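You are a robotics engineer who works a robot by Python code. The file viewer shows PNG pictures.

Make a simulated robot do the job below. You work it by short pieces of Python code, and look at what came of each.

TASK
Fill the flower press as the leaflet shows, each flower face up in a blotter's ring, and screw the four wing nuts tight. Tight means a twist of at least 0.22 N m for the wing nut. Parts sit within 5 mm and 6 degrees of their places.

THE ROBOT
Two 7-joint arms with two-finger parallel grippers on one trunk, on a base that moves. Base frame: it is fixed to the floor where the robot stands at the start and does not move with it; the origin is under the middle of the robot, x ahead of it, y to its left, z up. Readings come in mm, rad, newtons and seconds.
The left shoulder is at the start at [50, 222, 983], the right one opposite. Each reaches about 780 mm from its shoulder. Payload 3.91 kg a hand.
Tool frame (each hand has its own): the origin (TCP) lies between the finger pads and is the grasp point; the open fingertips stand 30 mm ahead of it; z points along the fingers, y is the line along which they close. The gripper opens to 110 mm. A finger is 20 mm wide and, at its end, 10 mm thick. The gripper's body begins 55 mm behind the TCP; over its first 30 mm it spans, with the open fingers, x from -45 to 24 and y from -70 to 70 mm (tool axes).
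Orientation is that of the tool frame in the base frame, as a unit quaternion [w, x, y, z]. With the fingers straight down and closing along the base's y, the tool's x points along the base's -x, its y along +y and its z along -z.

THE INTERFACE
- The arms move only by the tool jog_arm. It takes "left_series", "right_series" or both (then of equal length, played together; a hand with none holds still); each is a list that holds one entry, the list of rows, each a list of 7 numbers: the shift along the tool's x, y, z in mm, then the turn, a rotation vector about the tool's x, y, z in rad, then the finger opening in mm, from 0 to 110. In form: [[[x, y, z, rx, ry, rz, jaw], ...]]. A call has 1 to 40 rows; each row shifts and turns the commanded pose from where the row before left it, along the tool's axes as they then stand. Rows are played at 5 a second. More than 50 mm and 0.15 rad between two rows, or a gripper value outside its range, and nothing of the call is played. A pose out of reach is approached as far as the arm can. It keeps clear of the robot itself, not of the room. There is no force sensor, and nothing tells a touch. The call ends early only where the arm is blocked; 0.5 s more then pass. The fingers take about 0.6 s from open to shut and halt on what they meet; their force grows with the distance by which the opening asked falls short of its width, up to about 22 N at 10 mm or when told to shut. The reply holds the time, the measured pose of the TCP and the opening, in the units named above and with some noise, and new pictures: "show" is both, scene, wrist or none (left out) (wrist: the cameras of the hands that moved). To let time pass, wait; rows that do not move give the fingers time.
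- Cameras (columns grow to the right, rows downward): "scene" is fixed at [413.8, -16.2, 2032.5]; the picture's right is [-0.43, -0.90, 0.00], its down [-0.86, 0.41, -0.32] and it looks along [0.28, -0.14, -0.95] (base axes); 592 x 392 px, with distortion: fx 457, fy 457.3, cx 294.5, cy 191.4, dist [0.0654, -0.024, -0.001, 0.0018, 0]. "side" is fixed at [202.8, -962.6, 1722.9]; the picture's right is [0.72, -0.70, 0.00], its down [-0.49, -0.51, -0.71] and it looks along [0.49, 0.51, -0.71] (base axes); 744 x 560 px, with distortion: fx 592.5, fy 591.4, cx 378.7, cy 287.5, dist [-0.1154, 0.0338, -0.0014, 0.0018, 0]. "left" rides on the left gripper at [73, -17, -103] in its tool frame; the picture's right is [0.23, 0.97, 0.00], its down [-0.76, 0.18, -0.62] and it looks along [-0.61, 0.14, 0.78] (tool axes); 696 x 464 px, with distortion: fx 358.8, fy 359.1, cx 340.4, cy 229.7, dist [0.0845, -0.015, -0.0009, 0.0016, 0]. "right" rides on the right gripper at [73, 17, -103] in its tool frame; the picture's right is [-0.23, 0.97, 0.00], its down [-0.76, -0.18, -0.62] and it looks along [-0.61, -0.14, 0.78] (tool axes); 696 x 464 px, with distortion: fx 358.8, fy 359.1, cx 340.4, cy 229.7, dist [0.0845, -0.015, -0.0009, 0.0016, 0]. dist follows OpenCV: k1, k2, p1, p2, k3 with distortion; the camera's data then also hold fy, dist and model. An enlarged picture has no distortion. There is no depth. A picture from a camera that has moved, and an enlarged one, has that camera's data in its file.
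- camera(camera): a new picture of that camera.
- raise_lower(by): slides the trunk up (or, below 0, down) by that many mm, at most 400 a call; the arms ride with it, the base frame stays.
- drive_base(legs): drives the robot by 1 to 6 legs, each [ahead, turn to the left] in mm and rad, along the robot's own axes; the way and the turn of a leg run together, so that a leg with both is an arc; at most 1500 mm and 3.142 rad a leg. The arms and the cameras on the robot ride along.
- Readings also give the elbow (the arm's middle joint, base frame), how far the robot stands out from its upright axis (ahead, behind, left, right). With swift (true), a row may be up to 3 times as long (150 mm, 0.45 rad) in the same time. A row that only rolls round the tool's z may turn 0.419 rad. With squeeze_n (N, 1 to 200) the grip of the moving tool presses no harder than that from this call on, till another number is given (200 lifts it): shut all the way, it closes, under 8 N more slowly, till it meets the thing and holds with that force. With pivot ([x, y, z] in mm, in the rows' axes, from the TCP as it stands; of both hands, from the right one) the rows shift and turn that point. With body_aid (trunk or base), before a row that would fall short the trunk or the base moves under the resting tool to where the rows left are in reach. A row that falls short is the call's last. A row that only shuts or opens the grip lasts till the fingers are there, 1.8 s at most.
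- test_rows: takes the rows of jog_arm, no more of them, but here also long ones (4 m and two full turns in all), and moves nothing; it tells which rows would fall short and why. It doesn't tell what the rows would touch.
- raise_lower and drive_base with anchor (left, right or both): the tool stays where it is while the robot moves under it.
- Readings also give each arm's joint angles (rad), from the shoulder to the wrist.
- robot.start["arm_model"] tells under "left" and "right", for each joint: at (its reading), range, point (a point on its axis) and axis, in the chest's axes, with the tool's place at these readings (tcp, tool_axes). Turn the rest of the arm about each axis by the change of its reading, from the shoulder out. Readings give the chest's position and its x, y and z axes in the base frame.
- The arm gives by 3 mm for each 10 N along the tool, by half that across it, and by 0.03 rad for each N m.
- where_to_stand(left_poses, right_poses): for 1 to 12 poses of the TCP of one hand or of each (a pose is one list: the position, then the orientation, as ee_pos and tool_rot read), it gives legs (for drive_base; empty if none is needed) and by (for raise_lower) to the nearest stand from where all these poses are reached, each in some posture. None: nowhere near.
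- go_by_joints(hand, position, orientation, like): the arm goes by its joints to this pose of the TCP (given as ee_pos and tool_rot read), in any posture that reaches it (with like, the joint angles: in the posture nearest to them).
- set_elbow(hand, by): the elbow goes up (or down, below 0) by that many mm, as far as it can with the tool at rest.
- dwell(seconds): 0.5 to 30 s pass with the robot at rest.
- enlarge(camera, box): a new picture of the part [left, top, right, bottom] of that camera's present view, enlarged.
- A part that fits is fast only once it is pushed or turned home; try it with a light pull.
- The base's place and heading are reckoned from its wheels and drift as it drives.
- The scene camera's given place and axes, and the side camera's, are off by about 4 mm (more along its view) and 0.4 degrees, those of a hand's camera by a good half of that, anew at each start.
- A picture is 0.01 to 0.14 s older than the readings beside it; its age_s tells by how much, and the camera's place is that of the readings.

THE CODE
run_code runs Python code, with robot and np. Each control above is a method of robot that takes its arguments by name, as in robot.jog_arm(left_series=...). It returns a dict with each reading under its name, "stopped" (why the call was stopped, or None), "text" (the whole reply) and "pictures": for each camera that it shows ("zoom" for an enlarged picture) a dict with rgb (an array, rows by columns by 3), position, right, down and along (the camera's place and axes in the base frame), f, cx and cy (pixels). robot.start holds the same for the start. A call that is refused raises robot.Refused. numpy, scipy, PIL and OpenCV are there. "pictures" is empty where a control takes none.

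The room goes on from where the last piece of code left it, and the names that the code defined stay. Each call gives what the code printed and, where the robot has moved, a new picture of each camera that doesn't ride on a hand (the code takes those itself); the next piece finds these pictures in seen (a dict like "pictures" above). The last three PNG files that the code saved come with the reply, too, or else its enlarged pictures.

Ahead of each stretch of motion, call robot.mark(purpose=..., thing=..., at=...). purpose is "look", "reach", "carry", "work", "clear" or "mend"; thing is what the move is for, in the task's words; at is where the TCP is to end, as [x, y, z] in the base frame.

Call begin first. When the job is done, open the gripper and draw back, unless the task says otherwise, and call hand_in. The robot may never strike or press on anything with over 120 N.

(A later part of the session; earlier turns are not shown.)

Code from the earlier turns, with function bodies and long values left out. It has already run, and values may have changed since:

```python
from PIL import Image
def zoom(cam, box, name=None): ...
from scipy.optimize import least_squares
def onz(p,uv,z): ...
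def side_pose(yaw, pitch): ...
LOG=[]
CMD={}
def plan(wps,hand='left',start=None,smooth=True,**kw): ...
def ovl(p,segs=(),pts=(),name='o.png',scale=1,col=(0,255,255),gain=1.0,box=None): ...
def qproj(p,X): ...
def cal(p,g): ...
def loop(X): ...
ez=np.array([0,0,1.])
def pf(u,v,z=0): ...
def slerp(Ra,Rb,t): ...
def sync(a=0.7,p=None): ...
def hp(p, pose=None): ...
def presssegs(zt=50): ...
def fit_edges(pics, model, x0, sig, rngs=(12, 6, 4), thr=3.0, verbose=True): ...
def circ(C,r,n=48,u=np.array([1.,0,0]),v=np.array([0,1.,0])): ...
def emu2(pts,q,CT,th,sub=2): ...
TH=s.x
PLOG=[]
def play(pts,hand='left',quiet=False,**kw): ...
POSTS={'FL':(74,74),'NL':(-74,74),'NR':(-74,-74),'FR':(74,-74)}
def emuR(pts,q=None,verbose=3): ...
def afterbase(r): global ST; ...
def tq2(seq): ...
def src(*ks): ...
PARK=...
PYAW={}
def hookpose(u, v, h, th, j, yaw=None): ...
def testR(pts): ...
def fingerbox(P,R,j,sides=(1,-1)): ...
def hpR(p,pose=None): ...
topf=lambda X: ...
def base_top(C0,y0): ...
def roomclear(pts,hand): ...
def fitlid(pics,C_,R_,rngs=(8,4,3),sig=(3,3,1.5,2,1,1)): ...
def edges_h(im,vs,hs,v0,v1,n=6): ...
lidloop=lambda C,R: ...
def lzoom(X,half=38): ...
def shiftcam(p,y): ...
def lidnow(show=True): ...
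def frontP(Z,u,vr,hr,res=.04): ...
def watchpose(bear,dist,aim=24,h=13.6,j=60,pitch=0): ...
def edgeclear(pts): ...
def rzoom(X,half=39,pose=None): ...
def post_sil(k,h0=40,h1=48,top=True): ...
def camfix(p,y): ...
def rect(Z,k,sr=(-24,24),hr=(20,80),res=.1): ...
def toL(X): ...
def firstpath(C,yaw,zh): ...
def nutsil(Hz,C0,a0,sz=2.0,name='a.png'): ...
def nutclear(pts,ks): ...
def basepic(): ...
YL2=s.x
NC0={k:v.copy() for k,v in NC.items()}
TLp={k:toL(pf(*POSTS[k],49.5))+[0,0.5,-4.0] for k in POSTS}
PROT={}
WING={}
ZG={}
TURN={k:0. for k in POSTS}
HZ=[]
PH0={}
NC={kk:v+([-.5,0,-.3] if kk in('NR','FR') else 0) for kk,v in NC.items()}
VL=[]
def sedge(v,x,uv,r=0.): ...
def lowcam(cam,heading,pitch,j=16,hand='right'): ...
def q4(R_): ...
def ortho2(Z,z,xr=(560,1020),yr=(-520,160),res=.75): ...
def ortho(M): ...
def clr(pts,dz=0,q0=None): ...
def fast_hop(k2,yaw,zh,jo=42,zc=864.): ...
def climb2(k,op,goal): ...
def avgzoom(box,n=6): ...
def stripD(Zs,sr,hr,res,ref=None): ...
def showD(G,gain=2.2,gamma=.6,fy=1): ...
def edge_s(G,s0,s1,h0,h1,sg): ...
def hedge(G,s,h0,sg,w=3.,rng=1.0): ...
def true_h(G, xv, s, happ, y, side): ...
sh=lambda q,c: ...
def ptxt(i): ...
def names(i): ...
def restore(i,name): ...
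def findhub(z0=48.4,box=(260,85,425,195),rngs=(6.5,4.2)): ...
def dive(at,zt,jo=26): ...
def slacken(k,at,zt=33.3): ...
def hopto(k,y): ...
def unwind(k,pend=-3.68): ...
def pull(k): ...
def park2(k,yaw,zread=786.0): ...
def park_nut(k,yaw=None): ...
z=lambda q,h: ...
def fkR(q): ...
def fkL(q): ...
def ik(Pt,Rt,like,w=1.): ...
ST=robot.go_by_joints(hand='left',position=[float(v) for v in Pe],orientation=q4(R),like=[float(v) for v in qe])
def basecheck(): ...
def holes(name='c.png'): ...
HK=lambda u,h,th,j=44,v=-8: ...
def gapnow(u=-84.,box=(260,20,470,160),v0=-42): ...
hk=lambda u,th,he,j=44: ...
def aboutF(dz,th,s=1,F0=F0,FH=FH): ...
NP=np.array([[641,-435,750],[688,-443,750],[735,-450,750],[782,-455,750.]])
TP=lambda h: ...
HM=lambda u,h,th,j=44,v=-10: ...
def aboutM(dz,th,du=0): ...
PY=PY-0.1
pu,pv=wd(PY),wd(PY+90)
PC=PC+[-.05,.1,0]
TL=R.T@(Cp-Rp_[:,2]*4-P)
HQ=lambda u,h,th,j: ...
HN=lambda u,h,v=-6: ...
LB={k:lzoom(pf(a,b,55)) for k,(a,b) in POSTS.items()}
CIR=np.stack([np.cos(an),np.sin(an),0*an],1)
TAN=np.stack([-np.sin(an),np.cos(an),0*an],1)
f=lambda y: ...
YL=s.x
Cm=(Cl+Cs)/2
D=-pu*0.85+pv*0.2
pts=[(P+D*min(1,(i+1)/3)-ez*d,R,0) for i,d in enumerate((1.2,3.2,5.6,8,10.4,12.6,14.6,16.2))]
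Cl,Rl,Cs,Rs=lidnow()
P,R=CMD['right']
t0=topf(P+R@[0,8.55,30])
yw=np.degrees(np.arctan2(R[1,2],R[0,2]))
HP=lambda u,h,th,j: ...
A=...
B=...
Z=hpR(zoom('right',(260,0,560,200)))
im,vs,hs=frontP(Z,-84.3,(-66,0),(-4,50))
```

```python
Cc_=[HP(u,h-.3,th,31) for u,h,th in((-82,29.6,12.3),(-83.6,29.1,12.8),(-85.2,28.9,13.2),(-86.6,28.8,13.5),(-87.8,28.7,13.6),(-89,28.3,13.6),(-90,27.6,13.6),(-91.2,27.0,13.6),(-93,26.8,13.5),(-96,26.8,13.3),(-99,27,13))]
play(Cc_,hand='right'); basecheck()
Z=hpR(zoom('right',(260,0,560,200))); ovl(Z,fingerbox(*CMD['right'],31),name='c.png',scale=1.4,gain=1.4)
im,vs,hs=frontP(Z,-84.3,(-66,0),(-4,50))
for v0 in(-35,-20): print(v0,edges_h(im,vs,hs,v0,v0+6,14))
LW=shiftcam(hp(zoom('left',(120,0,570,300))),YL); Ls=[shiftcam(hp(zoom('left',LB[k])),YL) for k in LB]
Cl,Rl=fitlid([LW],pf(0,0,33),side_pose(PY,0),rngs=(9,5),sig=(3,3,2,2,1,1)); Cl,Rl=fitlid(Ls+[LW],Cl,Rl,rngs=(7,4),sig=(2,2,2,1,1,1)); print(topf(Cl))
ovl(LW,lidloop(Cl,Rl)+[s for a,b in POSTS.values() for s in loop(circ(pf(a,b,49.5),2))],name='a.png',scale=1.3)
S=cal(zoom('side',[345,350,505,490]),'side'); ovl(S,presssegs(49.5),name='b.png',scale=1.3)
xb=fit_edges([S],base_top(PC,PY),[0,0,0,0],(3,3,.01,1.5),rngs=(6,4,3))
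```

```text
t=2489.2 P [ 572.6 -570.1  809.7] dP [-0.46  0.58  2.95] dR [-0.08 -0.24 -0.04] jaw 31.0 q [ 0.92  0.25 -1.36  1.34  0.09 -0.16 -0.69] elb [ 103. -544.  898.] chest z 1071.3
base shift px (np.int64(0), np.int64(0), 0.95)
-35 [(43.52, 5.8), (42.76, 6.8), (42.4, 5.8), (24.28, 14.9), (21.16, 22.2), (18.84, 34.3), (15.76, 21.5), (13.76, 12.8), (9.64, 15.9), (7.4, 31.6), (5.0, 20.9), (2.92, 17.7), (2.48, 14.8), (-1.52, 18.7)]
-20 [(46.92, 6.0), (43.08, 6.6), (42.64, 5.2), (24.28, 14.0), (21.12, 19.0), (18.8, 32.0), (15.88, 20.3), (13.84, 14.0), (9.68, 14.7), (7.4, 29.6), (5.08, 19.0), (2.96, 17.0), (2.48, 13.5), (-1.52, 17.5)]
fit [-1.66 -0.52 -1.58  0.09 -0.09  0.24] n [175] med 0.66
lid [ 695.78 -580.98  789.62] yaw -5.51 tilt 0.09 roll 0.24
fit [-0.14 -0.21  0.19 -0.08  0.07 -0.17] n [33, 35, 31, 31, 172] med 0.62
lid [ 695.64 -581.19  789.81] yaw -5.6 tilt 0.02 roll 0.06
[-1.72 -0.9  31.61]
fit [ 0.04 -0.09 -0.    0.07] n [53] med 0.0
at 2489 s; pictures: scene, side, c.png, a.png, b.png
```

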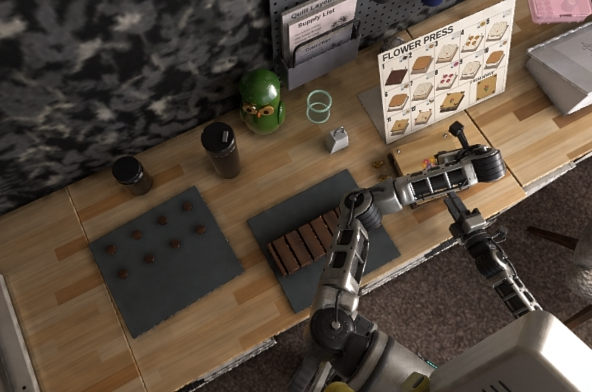

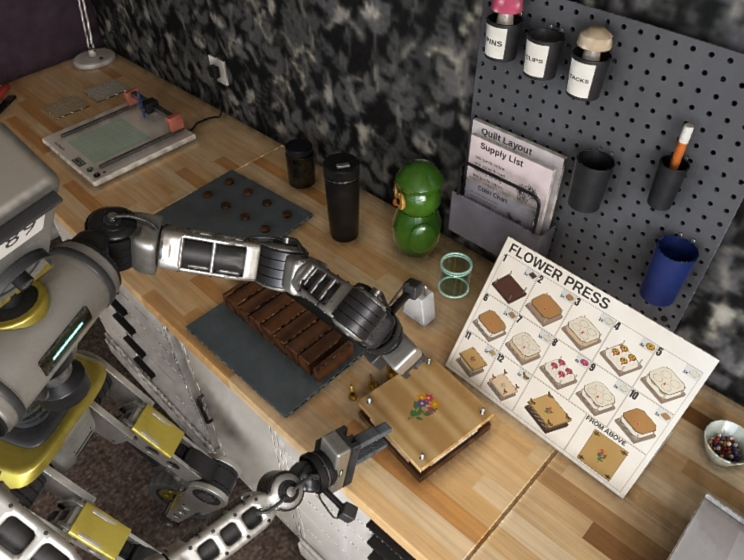

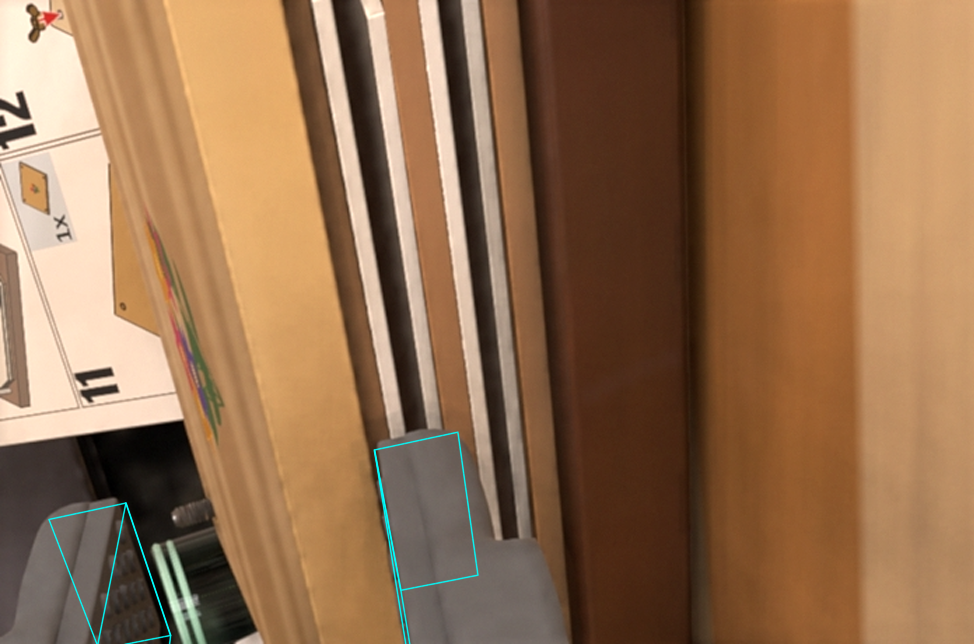

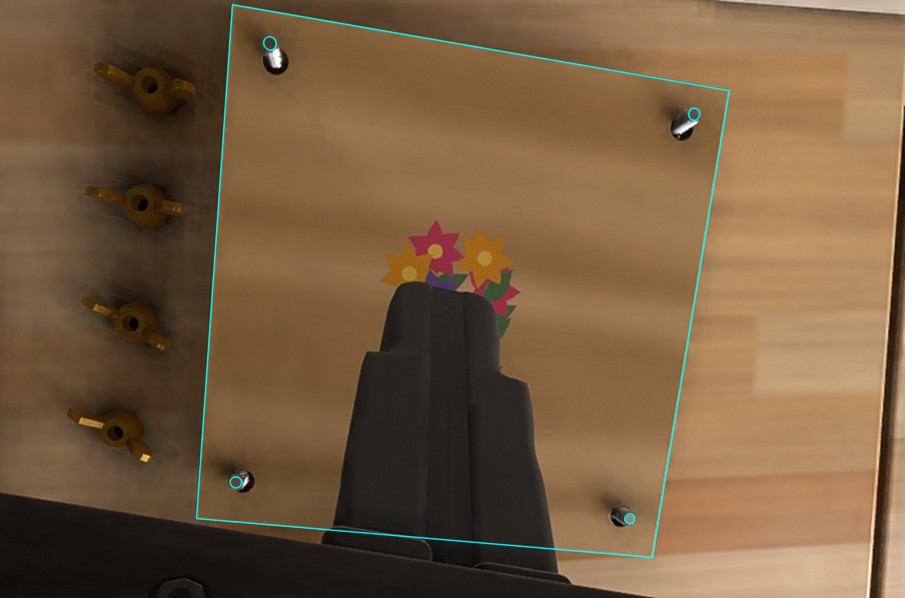

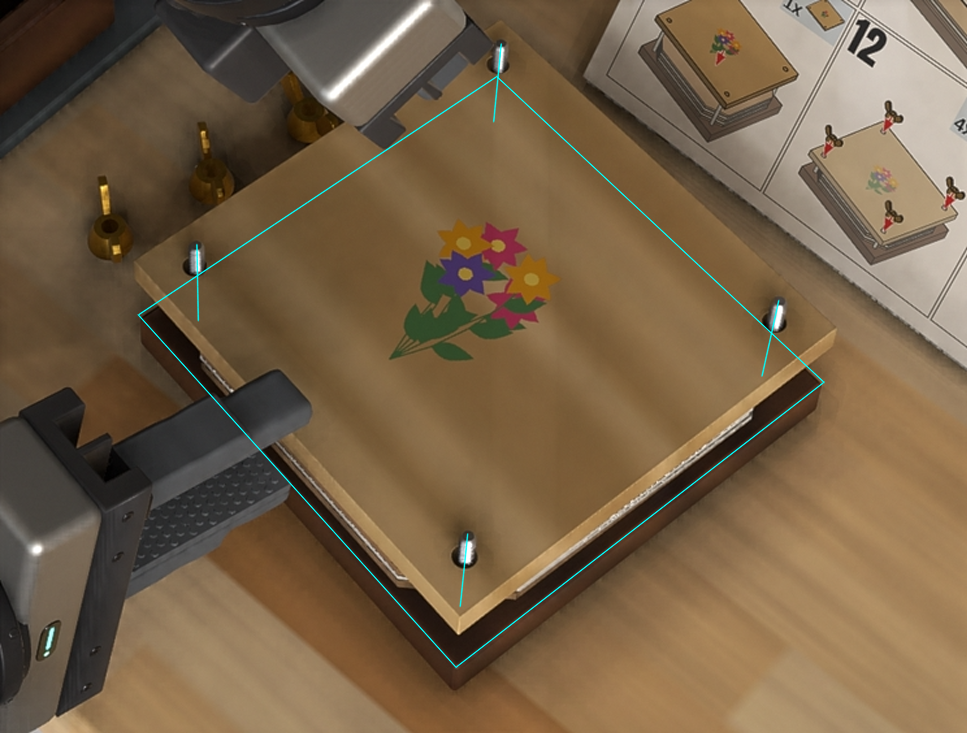

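```python
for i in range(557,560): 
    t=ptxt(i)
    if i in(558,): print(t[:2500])
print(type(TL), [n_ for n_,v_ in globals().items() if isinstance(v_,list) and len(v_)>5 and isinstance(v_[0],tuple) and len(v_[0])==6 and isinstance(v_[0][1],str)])
for v in VL: print([round(float(x),2) if not isinstance(x,str) else x for x in v])
print([(round(r[2]['time_s'],1),len(r[0]),r[2]['left_opening'],round(r[2]['left_joint angles'][6],2)) for r in PLOG if 1840<r[2]['time_s']<1990])
```

```text
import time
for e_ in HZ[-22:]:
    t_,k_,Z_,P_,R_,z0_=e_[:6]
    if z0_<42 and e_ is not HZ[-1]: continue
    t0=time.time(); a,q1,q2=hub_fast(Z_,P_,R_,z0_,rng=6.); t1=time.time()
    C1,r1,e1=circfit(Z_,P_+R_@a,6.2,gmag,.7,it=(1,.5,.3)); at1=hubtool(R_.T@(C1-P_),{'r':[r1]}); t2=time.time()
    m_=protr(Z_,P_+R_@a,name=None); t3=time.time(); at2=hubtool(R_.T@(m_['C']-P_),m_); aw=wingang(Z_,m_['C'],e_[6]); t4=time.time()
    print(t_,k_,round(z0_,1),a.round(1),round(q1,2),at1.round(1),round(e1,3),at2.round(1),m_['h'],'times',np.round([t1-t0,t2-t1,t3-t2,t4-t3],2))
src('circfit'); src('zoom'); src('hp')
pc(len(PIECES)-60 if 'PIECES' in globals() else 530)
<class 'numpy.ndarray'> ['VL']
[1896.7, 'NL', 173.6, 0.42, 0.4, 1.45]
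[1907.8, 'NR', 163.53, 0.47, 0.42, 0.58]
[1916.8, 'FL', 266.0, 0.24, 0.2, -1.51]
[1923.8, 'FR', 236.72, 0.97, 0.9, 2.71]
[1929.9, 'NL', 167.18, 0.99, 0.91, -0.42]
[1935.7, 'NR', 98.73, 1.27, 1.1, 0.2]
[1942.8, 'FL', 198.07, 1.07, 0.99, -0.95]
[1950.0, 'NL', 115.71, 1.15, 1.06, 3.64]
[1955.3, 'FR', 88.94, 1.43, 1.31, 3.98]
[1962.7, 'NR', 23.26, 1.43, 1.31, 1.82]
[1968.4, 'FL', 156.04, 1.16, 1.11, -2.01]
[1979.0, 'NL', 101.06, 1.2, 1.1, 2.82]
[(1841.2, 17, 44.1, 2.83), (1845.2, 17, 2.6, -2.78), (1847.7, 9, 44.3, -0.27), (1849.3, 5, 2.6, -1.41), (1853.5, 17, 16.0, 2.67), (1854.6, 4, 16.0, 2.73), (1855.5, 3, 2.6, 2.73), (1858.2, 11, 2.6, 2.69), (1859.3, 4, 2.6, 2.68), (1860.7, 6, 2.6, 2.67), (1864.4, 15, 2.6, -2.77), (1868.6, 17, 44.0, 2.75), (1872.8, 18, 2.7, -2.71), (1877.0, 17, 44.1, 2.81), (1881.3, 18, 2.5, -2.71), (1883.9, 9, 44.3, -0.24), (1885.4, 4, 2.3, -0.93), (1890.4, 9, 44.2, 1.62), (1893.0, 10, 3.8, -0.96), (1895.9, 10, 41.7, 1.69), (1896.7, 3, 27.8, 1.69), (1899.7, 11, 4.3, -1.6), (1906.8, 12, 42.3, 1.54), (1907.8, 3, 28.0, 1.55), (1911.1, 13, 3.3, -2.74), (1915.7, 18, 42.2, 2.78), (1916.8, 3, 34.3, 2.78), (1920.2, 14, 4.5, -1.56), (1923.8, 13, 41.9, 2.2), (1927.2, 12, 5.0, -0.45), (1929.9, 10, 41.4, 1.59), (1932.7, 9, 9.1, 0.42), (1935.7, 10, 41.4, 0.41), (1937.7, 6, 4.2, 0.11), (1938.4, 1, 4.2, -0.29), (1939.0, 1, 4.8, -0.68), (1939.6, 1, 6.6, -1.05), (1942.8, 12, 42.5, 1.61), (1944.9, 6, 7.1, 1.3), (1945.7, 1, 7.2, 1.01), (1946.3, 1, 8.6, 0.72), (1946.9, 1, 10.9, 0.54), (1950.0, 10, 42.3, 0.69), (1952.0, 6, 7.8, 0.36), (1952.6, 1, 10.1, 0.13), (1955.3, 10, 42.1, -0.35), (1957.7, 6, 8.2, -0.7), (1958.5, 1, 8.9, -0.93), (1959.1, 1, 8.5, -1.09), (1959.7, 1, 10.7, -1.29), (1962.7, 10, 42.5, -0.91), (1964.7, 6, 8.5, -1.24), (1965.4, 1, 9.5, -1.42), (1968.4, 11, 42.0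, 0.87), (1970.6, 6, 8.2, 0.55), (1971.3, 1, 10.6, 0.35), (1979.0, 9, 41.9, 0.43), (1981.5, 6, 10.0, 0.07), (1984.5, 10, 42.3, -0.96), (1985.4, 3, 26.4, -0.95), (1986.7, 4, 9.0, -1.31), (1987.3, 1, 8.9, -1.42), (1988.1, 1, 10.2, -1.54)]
at 2489 s; pictures: none, as the robot has not moved
```

```python
P,R=CMD['right']; CMD['right']=(P+ez*1.0,R); P,R=CMD['right']; WA=watchpose(-2,362,24,h=42,j=54)
pts=plan([(P-pu*18+ez*2,R,34),(P+(WA[0]-P)*.6-pu*6,slerp(R,WA[1],.55),46),WA],hand='right',v=30,acc=8); print(WA[0],len(pts),testR(pts),edgeclear(pts),[c[2] for c in roomclear(pts,'right')])
o=emuR(pts,verbose=4); print(ST['robot x, y, heading'],ST['left_joint angles'],ST['chest position'])
for h,(P_,R_),r_ in LOG:
    if h=='left' and 1655<r_['time_s']<1760: print(r_['time_s'],P_.round(),np.round(r_['left_joint angles'],2),np.round(r_['left_elbow']),r_['robot x, y, heading'],r_['chest position'])
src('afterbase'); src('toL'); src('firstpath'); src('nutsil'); print(PARK,PYAW)
```

```text
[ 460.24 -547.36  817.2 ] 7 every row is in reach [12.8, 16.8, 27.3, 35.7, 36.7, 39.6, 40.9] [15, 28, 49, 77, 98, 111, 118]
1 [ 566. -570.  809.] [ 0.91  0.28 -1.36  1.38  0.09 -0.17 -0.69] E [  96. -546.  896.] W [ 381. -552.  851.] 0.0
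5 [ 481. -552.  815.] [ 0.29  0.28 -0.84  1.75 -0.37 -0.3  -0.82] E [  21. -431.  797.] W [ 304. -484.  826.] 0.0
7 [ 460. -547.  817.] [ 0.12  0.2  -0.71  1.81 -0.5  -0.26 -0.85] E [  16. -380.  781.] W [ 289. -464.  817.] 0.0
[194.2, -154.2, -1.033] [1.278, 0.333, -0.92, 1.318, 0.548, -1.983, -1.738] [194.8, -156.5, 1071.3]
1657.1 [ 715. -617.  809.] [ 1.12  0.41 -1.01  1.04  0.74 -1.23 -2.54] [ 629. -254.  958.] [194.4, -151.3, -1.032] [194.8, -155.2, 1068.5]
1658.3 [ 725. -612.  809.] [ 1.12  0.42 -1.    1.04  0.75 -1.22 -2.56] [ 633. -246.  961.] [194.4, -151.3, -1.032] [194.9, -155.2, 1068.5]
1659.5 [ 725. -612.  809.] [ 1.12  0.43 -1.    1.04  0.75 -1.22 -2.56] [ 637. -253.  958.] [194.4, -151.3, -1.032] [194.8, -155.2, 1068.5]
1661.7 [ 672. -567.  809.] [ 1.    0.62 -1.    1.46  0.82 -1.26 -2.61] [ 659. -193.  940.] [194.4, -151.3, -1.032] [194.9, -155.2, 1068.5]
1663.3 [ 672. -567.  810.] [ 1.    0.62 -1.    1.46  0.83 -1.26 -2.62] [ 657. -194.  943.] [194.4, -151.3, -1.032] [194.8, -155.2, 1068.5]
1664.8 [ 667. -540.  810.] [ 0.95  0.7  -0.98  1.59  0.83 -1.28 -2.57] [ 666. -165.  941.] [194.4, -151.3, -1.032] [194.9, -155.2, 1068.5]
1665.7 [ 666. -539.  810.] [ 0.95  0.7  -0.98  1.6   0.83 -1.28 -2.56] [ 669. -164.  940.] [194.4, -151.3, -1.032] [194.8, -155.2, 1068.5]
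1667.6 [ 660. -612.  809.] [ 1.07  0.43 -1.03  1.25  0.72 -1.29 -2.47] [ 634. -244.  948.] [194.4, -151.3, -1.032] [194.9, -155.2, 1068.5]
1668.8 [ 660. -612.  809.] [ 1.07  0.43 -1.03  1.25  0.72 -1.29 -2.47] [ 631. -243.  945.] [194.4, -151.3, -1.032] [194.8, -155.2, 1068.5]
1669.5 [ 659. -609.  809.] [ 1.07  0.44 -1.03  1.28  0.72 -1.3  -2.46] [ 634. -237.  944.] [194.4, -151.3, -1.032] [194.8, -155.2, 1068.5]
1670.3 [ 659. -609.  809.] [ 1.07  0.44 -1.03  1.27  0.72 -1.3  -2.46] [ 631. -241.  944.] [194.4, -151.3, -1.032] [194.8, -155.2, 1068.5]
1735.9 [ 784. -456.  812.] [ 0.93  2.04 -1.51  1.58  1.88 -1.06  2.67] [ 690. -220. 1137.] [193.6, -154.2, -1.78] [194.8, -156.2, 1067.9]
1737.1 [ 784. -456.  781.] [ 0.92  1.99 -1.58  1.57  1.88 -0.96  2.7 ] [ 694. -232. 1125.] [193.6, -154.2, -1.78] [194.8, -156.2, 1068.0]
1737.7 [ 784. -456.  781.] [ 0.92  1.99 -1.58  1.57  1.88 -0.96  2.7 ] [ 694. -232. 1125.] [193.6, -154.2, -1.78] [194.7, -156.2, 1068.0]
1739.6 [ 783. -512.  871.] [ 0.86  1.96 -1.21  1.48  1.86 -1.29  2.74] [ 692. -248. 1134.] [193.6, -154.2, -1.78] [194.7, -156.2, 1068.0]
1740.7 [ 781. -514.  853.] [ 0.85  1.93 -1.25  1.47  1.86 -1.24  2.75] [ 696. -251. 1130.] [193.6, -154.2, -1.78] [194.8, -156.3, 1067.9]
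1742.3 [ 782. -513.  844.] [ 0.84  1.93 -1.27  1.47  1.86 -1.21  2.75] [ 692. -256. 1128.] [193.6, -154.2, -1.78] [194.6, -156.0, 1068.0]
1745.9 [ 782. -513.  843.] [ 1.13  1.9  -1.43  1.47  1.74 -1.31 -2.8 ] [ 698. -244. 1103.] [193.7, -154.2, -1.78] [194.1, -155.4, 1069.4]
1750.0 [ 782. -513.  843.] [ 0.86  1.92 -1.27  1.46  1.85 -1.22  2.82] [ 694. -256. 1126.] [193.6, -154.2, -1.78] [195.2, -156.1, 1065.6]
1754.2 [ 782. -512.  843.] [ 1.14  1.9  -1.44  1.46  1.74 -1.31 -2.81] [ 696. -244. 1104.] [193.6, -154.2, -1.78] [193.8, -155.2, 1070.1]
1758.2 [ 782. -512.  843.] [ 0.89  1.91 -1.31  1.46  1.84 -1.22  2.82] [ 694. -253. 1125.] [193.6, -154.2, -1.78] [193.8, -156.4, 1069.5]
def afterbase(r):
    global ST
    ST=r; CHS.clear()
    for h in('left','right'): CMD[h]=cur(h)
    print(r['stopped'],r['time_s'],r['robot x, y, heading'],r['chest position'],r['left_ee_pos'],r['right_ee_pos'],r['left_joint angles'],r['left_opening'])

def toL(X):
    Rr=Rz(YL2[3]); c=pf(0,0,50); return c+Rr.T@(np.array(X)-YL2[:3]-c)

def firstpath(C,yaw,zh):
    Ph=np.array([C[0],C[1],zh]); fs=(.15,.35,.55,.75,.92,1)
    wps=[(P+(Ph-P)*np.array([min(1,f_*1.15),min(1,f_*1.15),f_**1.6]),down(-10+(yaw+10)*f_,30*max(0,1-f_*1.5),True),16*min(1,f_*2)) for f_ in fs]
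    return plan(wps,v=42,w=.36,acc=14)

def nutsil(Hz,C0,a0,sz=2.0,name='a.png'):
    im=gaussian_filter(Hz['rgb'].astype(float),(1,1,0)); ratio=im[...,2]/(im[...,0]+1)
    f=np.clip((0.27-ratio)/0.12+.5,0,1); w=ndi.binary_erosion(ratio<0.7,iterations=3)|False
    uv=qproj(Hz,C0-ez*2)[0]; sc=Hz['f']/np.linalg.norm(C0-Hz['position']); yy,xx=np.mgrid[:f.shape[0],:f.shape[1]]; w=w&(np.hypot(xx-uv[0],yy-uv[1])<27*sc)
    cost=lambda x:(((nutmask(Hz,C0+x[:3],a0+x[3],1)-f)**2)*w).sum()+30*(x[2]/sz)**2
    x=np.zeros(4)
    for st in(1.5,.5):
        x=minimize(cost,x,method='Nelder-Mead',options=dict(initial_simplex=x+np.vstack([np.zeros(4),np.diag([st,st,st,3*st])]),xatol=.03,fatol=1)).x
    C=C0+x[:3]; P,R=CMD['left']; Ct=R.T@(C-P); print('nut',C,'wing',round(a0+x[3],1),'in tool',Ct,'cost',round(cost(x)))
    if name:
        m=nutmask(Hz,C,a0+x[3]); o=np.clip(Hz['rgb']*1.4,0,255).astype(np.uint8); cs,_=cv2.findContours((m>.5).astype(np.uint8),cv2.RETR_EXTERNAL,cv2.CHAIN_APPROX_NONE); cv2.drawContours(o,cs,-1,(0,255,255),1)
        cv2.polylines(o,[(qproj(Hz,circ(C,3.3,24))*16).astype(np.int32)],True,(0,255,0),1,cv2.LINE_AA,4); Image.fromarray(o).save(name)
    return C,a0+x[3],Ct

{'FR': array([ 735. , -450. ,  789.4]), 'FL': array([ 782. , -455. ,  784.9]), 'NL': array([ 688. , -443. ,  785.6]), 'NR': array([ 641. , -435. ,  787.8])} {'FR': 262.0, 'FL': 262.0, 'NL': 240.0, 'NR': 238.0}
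at 2489 s; pictures: scene, side
```

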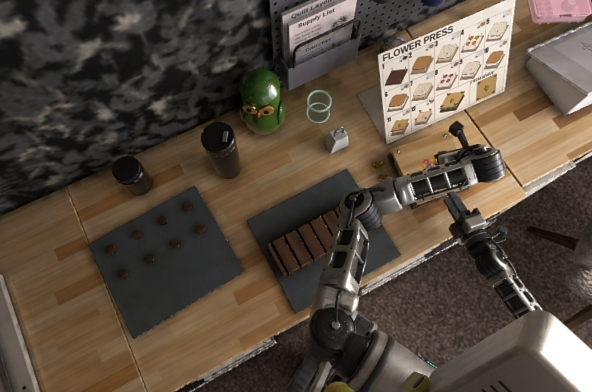

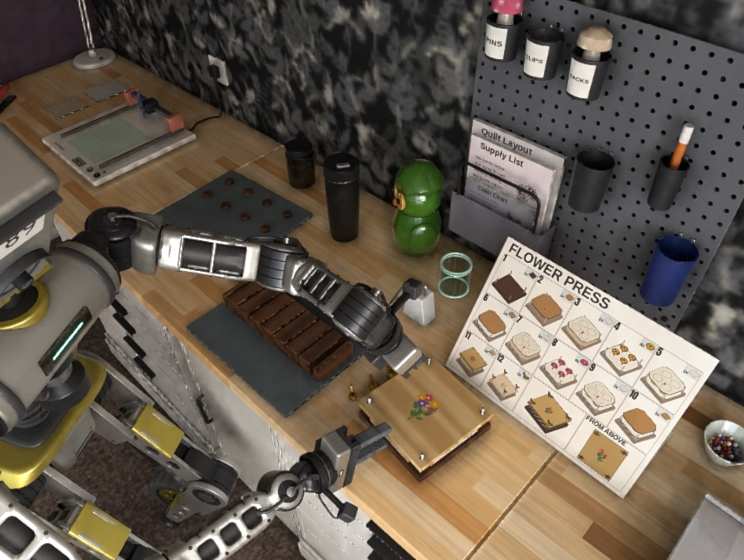

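```python
for h,(P_,R_),r_ in LOG:
    if (h=='right' and 1700<r_['time_s']<2000) or (h=='left' and 1730<r_['time_s']<1737): print(h,r_['time_s'],P_.round(),np.round(r_['right_joint angles'],2),np.round(r_['right_elbow']),r_['robot x, y, heading'],np.round(r_['left_joint angles'],2))
```

```text
right 1708.1 [ 610. -577.  812.] [ 0.88  0.1  -1.26  1.11 -0.39 -0.01 -0.32] [ 140. -517.  886.] [194.4, -151.3, -1.032] [ 1.3   0.34 -0.96  1.3   0.58 -1.96 -1.72]
right 1718.6 [ 592. -575.  810.] [ 0.99  0.19 -1.44  1.23 -0.27 -0.12 -0.24] [ 124. -544.  912.] [194.4, -151.3, -1.032] [ 1.3   0.34 -0.96  1.3   0.58 -1.96 -1.72]
right 1721.3 [ 574. -573.  807.] [ 1.01  0.26 -1.48  1.32 -0.25 -0.16 -0.24] [ 109. -553.  912.] [194.4, -151.3, -1.032] [ 1.3   0.34 -0.96  1.3   0.58 -1.96 -1.72]
right 1723.4 [ 479. -685.  791.] [ 0.78  0.35 -1.02  0.96 -0.35  0.62 -0.44] [  61. -536.  877.] [194.4, -151.3, -1.032] [ 1.3   0.34 -0.96  1.3   0.58 -1.96 -1.72]
right 1725.5 [ 461. -551.  817.] [ 0.18  0.25 -0.77  1.8  -0.6  -0.3  -0.68] [  12. -401.  788.] [194.4, -151.3, -1.032] [ 1.3   0.34 -0.96  1.3   0.58 -1.96 -1.72]
left 1735.9 [ 784. -456.  812.] [ 0.58 -0.3  -1.35  1.14 -0.44  0.01 -0.63] [  37. -332.  836.] [193.6, -154.2, -1.78] [ 0.93  2.04 -1.51  1.58  1.88 -1.06  2.67]
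right 1887.3 [ 430. -592.  790.] [ 0.73 -0.3  -1.36  0.86 -0.39  0.41 -0.55] [  28. -365.  860.] [193.6, -154.2, -1.78] [-0.98  1.94  0.32  0.85  2.2  -1.23 -0.93]
right 1976.6 [ 461. -470.  791.] [ 0.64 -0.28 -1.83  1.33  2.12  0.72 -2.95] [  30. -338.  842.] [193.6, -154.2, -1.78] [-0.77  1.15  1.04  1.46  1.24 -1.74  0.34]
at 2489 s; pictures: none, as the robot has not moved
```

```python
assert min(edgeclear(pts))>6
NPK={k:np.array([*PARK[k][:2],751.5]) for k in PARK}
robot.mark(purpose='mend',thing='wing nut',at=[float(v) for v in NPK['FL']+[0,0,32]])
play(pts,hand='right'); PL=CMD['left'][0].copy()
r=robot.drive_base(legs=[[0,-0.762]],anchor='both'); afterbase(r); print(r['text'][:200]); print(r['right_joint angles'],r['left_elbow'],r['right_elbow'])
print(CMD['left'][0]-PL,CMD['right'][0]-WA[0])
for i in range(2): sync(0.7 if i==0 else .5)
Lf=hp(robot.camera(camera='left')['pictures']['left']); ovl(Lf,presssegs(49.5)[:4],name='c.png',scale=1.3)
LB={k:lzoom(pf(a,b,52)) for k,(a,b) in POSTS.items()}
LZ={k:hp(zoom('left',LB[k])) for k in LB}; ims=[]
for k in('FL','FR','NL','NR'):
    ovl(LZ[k],loop(circ(pf(*POSTS[k],49.5),2)),name='t.png',scale=.75,gain=1.3); ims.append(np.array(Image.open('t.png')))
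IA=Image.fromarray(np.vstack([np.hstack(ims[:2]),np.hstack(ims[2:])]))
RB={k:rzoom(pf(*POSTS[k],58)) for k in POSTS}; print(RB)
ims=[]; RZ={}
for k in('FL','FR','NL','NR'):
    RZ[k]=hpR(zoom('right',RB[k])); ovl(RZ[k],[(pf(*POSTS[k],38.5),pf(*POSTS[k],49.5))]+loop(circ(pf(*POSTS[k],49.5),3)),name='t.png',scale=.75,gain=1.3); ims.append(np.array(Image.open('t.png')))
Image.open('c.png').copy().save('c.png'); IA.save('b.png'); Image.fromarray(np.vstack([np.hstack(ims[:2]),np.hstack(ims[2:])])).save('a.png'); print(topf(RZ['NL']['position']))
```

```text
t=2491.5 P [ 460.5 -547.4  818.2] dP [ 0.26 -0.04  1.  ] dR [-0.32 -0.1  -0.06] jaw 54.0 q [ 0.14  0.22 -0.74  1.81 -0.59 -0.27 -0.74] elb [  14. -388.  783.] chest z 1071.3
None 2498.7 [194.4, -157.1, -1.804] [194.4, -155.4, 1070.1] [667.7, -559.7, 948.6] [457.0, -549.1, 818.6] [1.031, 1.812, -0.97, 2.046, 1.211, -1.737, -1.3] 0.0
time_s: 2498.7
left_ee_pos: [667.7, -559.7, 948.6]
left_tool_rot: [0.024, 0.962, -0.089, 0.258]
left_opening: 0.0
left_joint angles: [1.031, 1.812, -0.97, 2.046, 1.211, -1.737, -1.3]
left_elbow: [693.
[0.565, -0.29, -1.354, 1.157, -0.36, 0.01, -0.716] [693.9, -280.7, 1107.3] [33.6, -326.5, 837.4]
[-1.78 -2.48 -0.28] [-3.24 -1.74  1.4 ]
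sync [-0.33 -0.21 -0.05] [ 0.03 -0.01  0.03]
sync [-0.1  -0.06 -0.01] [ 0.01 -0.    0.01]
{'FL': (317, 155, 434, 233), 'NL': (318, 194, 435, 272), 'NR': (281, 1, 398, 79), 'FR': (292, 25, 409, 103)}
[-364.42  -24.12   42.67]
at 2499 s; pictures: scene, side, c.png, b.png, a.png
```

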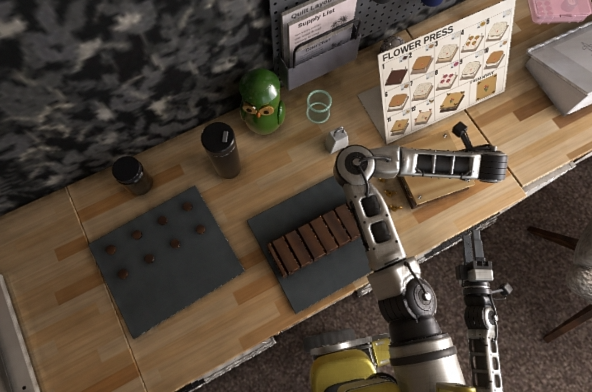

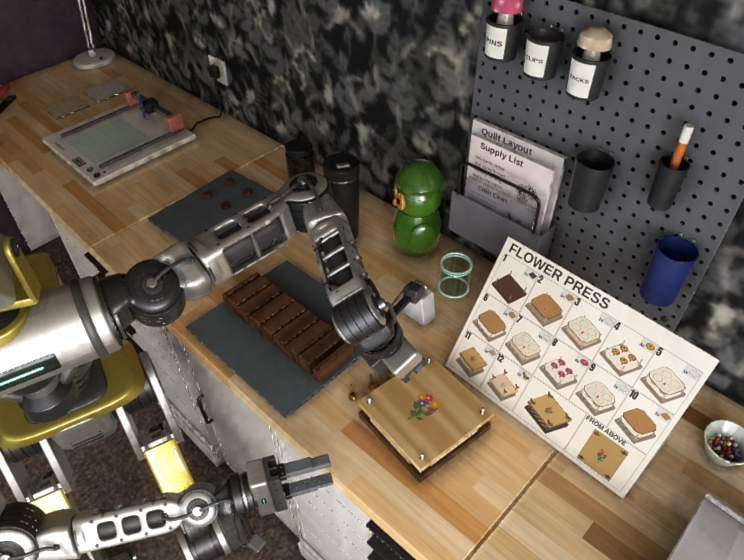

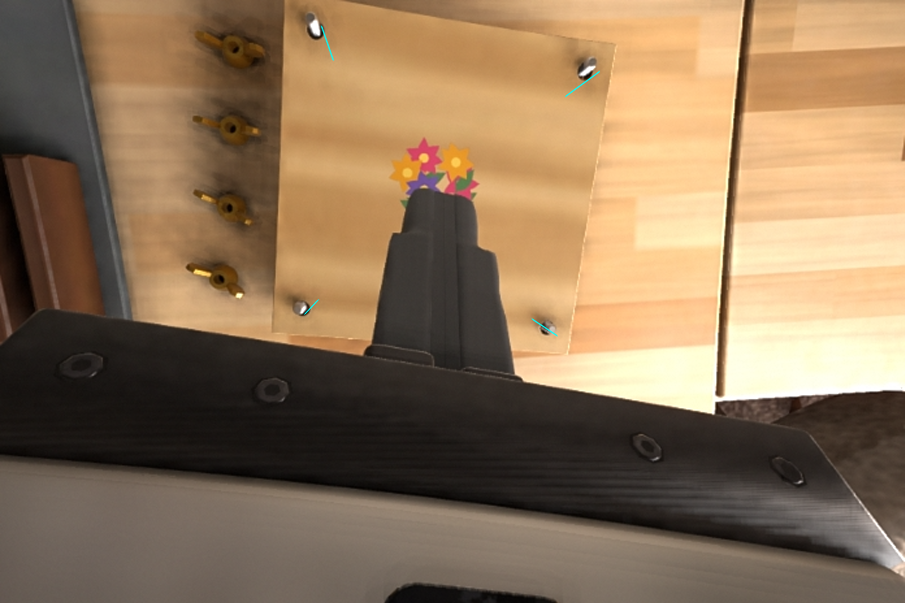

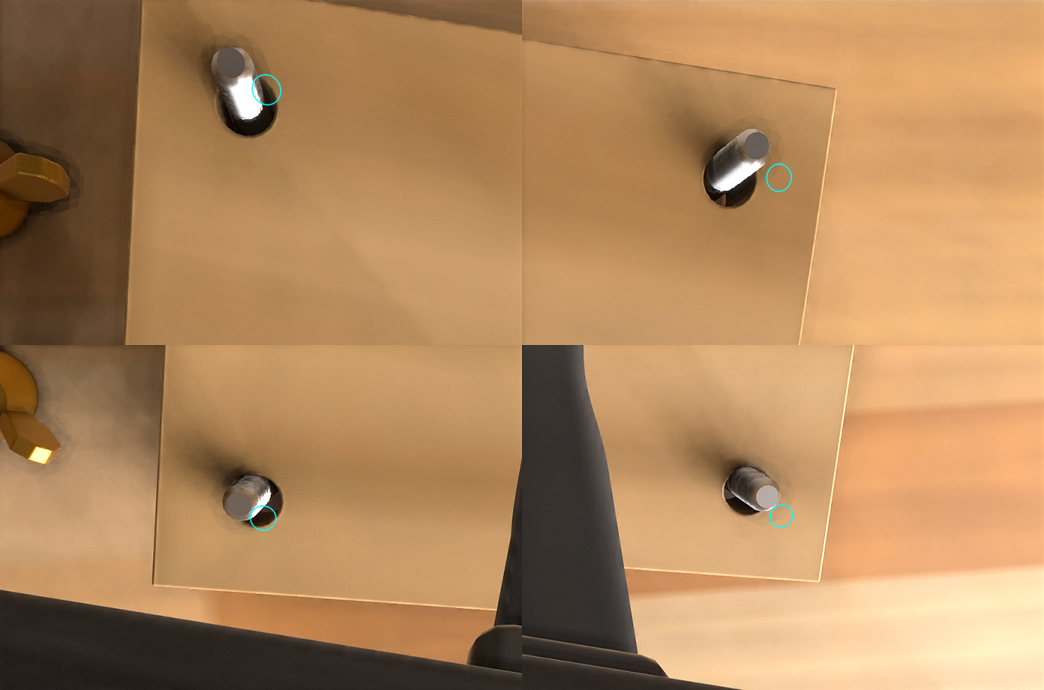

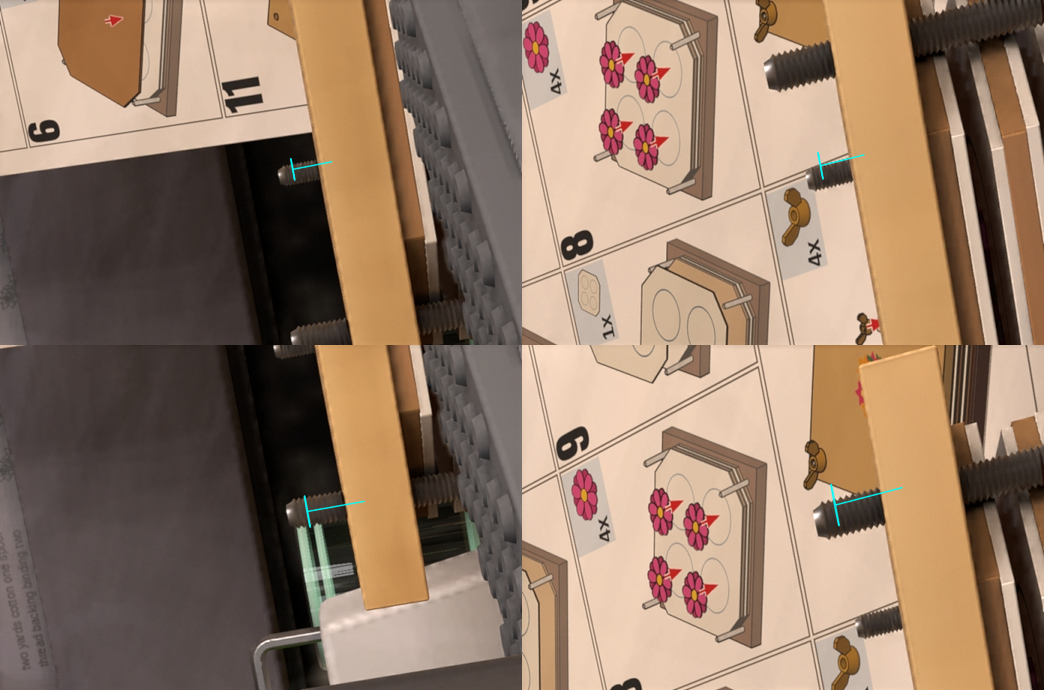

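```python
pick={'FL':(231,63),'FR':(235,145),'NL':(237,158),'NR':(245,152)}; TIP2={}
for k in pick:
    X0=onz(LZ[k],(np.array(pick[k])+.5)/.75-.5,PC[2]+49.5)
    x=fit_edges([LZ[k]],lambda x,p:(X0+[x[0],x[1],0]+CIR*(2+x[2]),TAN),[0,0,0],(.5,.5,.05),rngs=(3,3),thr=1.5,verbose=False)
    X1=X0+[x[0],x[1],0]; TIP2[k]=qproj(LZ[k],X1)[0]; print(k,x.round(2),X1-pf(*POSTS[k],49.5))
f=lambda y:np.concatenate([(qproj(shiftcam(LZ[k],y),pf(*POSTS[k],49.5))[0]-TIP2[k]) for k in TIP2]+[y/np.array([9,9,9,2,.25,.25])])
YL2old=YL2; s=least_squares(f,np.zeros(6)); YL2=s.x; print(YL2,'old',YL2old,s.fun.round(1))
pickR={'FL':(278,176),'FR':(285,180),'NL':(287,170),'NR':(292,178)}
sg=np.array([4,4,2.5,.6,.4,.6])
f=lambda y:np.concatenate([(qproj(camfix(RZ[k],y),pf(*POSTS[k],49.5))[0]-((np.array(pickR[k])+.5)/.75-.5)) for k in RZ]+[y/sg])
s=least_squares(f,np.zeros(6)); YR=s.x; print(YR,s.fun.round(1))
ims=[]
for k in('NL','FL','FR','NR'):
    Z=camfix(RZ[k],YR); x=fit_edges([Z],post_sil(k),[0,0,0],(2,2,.3),rngs=(6,4),thr=1.5,verbose=False)
    im,ss,hs=rect(Z,k,(-12,12),(20,60)); pr=im[:,np.abs(np.abs(ss)-7)<2.5]
    print(k,x.round(2),edges_h(pr,np.zeros(pr.shape[1])+1,hs,0,2,4)); ims.append(im)
Image.fromarray(np.clip(255*(np.hstack(ims)/255.)**.7,0,255).astype(np.uint8)).save('a.png'); print(topf(Z['position']))
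for k in POSTS: print(k,toL(pf(*POSTS[k],49.5)),'last time',TLp[k])
NCold=NC; NC={}; NA={}
for k,uv,a0 in(('FL',(234,50),262),('FR',(231,128),262),('NL',(230,206),240),('NR',(221,278),238)):
    Cq=onz(Lf,(np.array(uv)+.5)/1.3-.5,toL(np.array([700,-450,751.5]))[2]); Hz=hp(zoom('left',lzoom(Cq,30)))
    NC[k],NA[k],_=nutsil(Hz,Cq,a0,sz=.2,name='b.png' if k=='FL' else 'c.png' if k=='NR' else None)
print(NC,NA,NCold,NC0)
```

```text
FL [ 0.05  0.1  -0.01] [3.27 4.91 0.  ]
FR [-0.06  0.12 -0.02] [4.47 3.91 0.  ]
NL [-0.17 -0.23 -0.01] [2.26 3.71 0.  ]
NR [ 0.07 -0.04  0.04] [3.42 2.61 0.  ]
[-3.3  -3.94 -1.66 -0.5  -0.01 -0.06] old [-4.23 -4.48 -1.57 -0.54 -0.    0.05] [ 0.1  0.1  0.1 -0.1 -0.1  0.1 -0.2 -0.1 -0.4 -0.4 -0.2 -0.3 -0.  -0.2]
[-3.77  0.88 -3.56 -0.06  0.08 -0.33] [ 0.7  0.3 -0.8 -0.3 -0.4 -0.   0.5  0.  -0.9  0.2 -1.4 -0.1  0.2 -0.6]
NL [-0.03 -0.01  0.03] [(48.3, 43.3), (45.0, 46.4), (38.4, 56.5), (25.3, 49.2)]
FL [0.14 0.07 0.04] [(59.5, 7.4), (57.8, 33.6), (55.2, 4.3), (38.4, 61.9)]
FR [ 0.04 -0.12 -0.06] [(55.6, 5.4), (50.2, 7.8), (48.2, 1.6), (38.2, 16.7)]
NR [ 0.02 -0.08 -0.17] [(52.9, 11.4), (25.5, 25.2), (23.1, 14.4), (21.3, 12.6)]
[-368.26  -23.61   39.11]
FL [ 781.   -509.37  809.36] last time [ 782.37 -512.77  807.48]
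NL [ 633.59 -496.2   809.36] last time [ 632.92 -500.43  809.97]
NR [ 620.42 -643.61  809.36] last time [ 621.59 -647.9   806.65]
FR [ 767.83 -656.78  809.36] last time [ 768.63 -659.94  807.27]
nut [ 782.57 -455.85  753.14] wing 260.8 in tool [ -16.3  -123.31  216.33] cost 1411
nut [ 737.75 -450.56  753.02] wing 260.3 in tool [ -55.35 -120.3   193.9 ] cost 4348
nut [ 689.5  -445.09  753.11] wing 240.3 in tool [ -97.23 -116.85  169.58] cost 5055
nut [ 644.03 -436.84  753.13] wing 238.7 in tool [-137.23 -116.63  146.43] cost 5184
{'FL': array([ 782.57, -455.85,  753.14]), 'FR': array([ 737.75, -450.56,  753.02]), 'NL': array([ 689.5 , -445.09,  753.11]), 'NR': array([ 644.03, -436.84,  753.13])} {'FL': np.float64(260.848601298417), 'FR': np.float64(260.3345533202392), 'NL': np.float64(240.2834461233284), 'NR': np.float64(238.73243512605774)} {'FL': array([ 783.86, -455.75,  747.86]), 'FR': array([ 735.92, -450.44,  747.48]), 'NL': array([ 690.29, -443.77,  747.77]), 'NR': array([ 643.01, -433.14,  747.53])} {'FL': array([ 784.06, -456.55,  753.06]), 'FR': array([ 736.62, -451.24,  752.98]), 'NL': array([ 690.49, -444.57,  752.97]), 'NR': array([ 643.71, -433.94,  753.03])}
at 2499 s; pictures: a.png, b.png, c.png
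```

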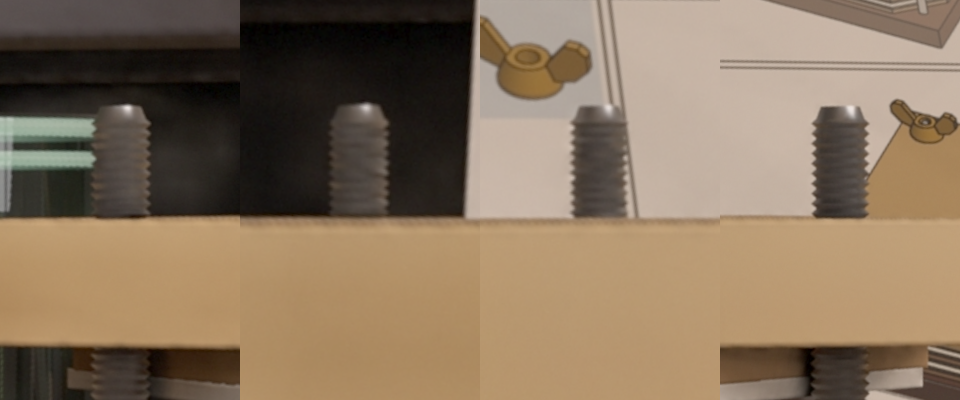

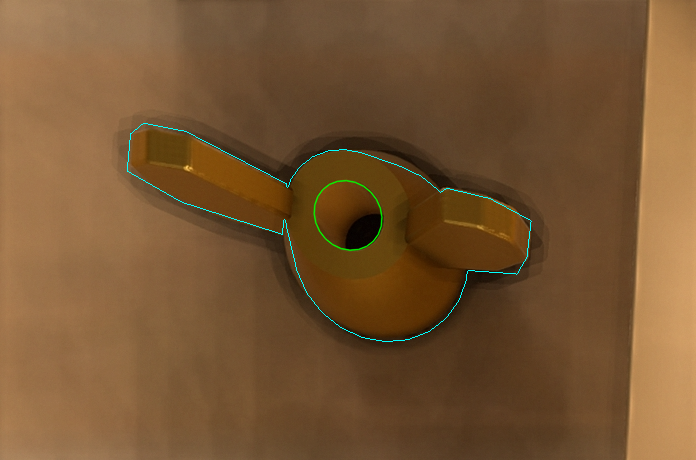

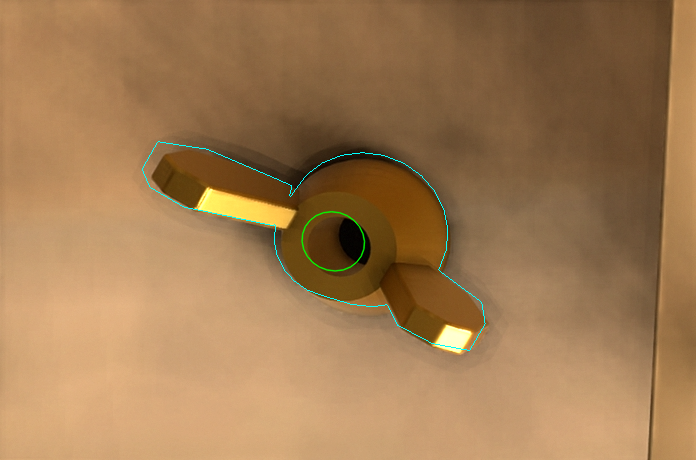

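```python
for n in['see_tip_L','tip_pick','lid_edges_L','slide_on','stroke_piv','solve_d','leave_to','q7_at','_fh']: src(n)
NC0={k:v.copy() for k,v in NC.items()}
NC={k:v+[-.1,0.6,-4.4] for k,v in NC0.items()}
TLold=dict(TLp); OLD3=dict(PROT=dict(PROT),WING=dict(WING),ZG=dict(ZG),NP=dict(NP),HZ=HZ,VL=VL,TURN=dict(TURN))
TLp={k:toL(pf(*POSTS[k],49.5))+[0,0.7,-4.5] for k in POSTS}; NP={}; EO={}; PROT={}; WING={}; ZG={}; TURN={k:0. for k in POSTS}; X0={k:0. for k in POSTS}; HZ=[]; VL=[]; TL=[]
P,R=CMD['left']; pts=firstpath(NC['FL'],260,812); print(len(pts),tq2(pts),nutclear(pts,[]))
o=emu2(pts,ST['left_joint angles'],(np.array(ST['chest position']),ortho(np.array(ST['chest axes']).T)),TH)
for (q_,E,W_,e),p_ in list(zip(o,pts))[::4]+[(o[-1],pts[-1])]: print(p_[0].round(),q_.round(2),E.round(),round(e,1))
```

```text
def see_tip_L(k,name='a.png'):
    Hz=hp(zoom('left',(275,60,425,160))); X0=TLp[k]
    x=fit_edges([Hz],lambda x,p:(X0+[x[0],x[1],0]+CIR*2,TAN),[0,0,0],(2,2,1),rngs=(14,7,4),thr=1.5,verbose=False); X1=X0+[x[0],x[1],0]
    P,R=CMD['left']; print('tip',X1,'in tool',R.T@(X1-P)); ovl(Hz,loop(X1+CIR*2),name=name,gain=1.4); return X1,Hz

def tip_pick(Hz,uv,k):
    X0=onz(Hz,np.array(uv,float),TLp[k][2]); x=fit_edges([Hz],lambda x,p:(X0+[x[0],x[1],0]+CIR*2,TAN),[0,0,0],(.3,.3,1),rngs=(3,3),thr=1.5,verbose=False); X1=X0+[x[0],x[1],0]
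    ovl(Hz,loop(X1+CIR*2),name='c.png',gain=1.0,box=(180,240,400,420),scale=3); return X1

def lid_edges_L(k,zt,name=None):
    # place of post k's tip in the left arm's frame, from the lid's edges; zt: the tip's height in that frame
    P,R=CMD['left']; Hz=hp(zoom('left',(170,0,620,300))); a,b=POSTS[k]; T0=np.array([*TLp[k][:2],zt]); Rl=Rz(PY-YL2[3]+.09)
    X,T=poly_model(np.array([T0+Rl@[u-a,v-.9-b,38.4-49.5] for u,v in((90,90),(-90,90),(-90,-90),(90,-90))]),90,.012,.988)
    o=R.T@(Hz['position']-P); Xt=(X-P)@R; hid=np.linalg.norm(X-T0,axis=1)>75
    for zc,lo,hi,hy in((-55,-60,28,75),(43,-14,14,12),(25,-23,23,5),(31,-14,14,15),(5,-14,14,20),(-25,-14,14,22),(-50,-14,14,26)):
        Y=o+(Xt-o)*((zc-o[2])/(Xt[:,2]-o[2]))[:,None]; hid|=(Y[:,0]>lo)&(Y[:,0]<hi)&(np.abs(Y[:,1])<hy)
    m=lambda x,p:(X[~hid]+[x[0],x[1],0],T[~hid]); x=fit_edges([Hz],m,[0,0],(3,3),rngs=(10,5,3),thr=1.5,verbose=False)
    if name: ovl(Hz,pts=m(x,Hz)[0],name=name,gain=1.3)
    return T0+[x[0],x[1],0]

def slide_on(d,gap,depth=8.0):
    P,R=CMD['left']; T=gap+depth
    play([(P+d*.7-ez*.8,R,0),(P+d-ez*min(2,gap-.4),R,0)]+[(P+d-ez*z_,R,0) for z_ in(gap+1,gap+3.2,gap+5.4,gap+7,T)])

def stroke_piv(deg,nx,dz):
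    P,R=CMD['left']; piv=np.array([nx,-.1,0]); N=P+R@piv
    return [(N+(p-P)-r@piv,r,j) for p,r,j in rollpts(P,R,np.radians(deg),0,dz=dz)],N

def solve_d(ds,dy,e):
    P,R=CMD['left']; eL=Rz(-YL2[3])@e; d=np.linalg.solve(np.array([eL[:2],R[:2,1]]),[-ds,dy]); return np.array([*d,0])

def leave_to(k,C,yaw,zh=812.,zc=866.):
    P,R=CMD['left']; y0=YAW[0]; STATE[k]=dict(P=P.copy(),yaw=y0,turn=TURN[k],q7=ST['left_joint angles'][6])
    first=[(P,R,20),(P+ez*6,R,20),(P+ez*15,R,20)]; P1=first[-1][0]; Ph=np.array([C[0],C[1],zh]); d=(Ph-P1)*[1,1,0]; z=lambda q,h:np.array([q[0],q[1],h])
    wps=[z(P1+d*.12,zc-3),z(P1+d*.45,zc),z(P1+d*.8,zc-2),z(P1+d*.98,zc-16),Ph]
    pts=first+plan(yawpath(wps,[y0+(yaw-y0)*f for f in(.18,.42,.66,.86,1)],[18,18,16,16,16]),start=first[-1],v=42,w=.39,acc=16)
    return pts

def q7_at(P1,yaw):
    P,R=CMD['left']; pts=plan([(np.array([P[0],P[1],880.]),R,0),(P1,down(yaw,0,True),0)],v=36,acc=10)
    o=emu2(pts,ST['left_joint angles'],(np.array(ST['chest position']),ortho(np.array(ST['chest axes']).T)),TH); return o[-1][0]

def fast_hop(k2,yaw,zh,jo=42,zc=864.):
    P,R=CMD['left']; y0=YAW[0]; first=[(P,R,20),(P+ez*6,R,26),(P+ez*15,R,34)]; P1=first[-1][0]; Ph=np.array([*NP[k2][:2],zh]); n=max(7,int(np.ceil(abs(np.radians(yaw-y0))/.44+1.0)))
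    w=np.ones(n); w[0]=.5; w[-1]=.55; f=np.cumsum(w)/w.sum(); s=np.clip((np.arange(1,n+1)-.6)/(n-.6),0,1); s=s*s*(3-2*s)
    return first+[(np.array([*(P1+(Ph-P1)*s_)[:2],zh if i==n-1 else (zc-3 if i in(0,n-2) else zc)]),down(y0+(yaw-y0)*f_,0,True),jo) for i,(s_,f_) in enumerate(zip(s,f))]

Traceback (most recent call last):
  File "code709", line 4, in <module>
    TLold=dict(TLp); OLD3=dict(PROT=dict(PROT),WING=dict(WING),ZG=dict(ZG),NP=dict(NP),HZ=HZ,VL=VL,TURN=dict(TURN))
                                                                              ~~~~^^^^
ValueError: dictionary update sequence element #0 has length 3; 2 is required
at 2499 s; pictures: none, as the robot has not moved
```

```python
OLD3=dict(PROT=dict(PROT),WING=dict(WING),ZG=ZG,HZ=HZ,VL=VL,TURN=dict(TURN)); print(OLD3['PROT'],OLD3['WING'],OLD3['ZG'],PH0)
TLp={k:toL(pf(*POSTS[k],49.5))+[0,0.7,-4.5] for k in POSTS}; NP={}; EO={}; PROT={}; WING={}; ZG={}; TURN={k:0. for k in POSTS}; X0={k:0. for k in POSTS}; HZ=[]; VL=[]; TL=[]
P,R=CMD['left']; pts=firstpath(NC['FL'],260,812); print(len(pts),tq2(pts),nutclear(pts,[]))
o=emu2(pts,ST['left_joint angles'],(np.array(ST['chest position']),ortho(np.array(ST['chest axes']).T)),TH)
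for (q_,E,W_,e),p_ in list(zip(o,pts))[::4]+[(o[-1],pts[-1])]: print(p_[0].round(),q_.round(2),E.round(),round(e,1))
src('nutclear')
```

```text
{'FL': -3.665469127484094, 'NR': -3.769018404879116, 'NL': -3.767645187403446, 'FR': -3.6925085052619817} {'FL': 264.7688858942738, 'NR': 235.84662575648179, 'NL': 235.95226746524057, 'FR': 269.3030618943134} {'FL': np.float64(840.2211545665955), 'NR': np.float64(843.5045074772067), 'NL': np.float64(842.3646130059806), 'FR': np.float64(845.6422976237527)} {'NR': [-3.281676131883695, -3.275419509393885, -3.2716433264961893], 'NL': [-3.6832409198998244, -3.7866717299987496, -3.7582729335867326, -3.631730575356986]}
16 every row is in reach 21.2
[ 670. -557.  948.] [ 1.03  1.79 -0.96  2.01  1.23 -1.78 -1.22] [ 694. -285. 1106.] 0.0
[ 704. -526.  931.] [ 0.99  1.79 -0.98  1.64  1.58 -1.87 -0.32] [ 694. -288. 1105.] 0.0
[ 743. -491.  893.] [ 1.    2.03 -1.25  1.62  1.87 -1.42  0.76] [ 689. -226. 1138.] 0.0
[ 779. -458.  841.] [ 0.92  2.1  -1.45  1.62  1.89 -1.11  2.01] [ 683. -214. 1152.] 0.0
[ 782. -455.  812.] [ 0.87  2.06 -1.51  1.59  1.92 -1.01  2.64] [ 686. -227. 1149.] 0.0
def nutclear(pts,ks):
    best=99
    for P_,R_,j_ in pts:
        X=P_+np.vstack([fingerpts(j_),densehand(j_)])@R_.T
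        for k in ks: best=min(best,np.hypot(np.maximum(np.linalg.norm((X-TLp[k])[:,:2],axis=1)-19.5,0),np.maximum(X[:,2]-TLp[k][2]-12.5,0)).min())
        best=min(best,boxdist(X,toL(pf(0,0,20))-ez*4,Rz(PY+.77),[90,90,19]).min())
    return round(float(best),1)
at 2499 s; pictures: scene, side
```

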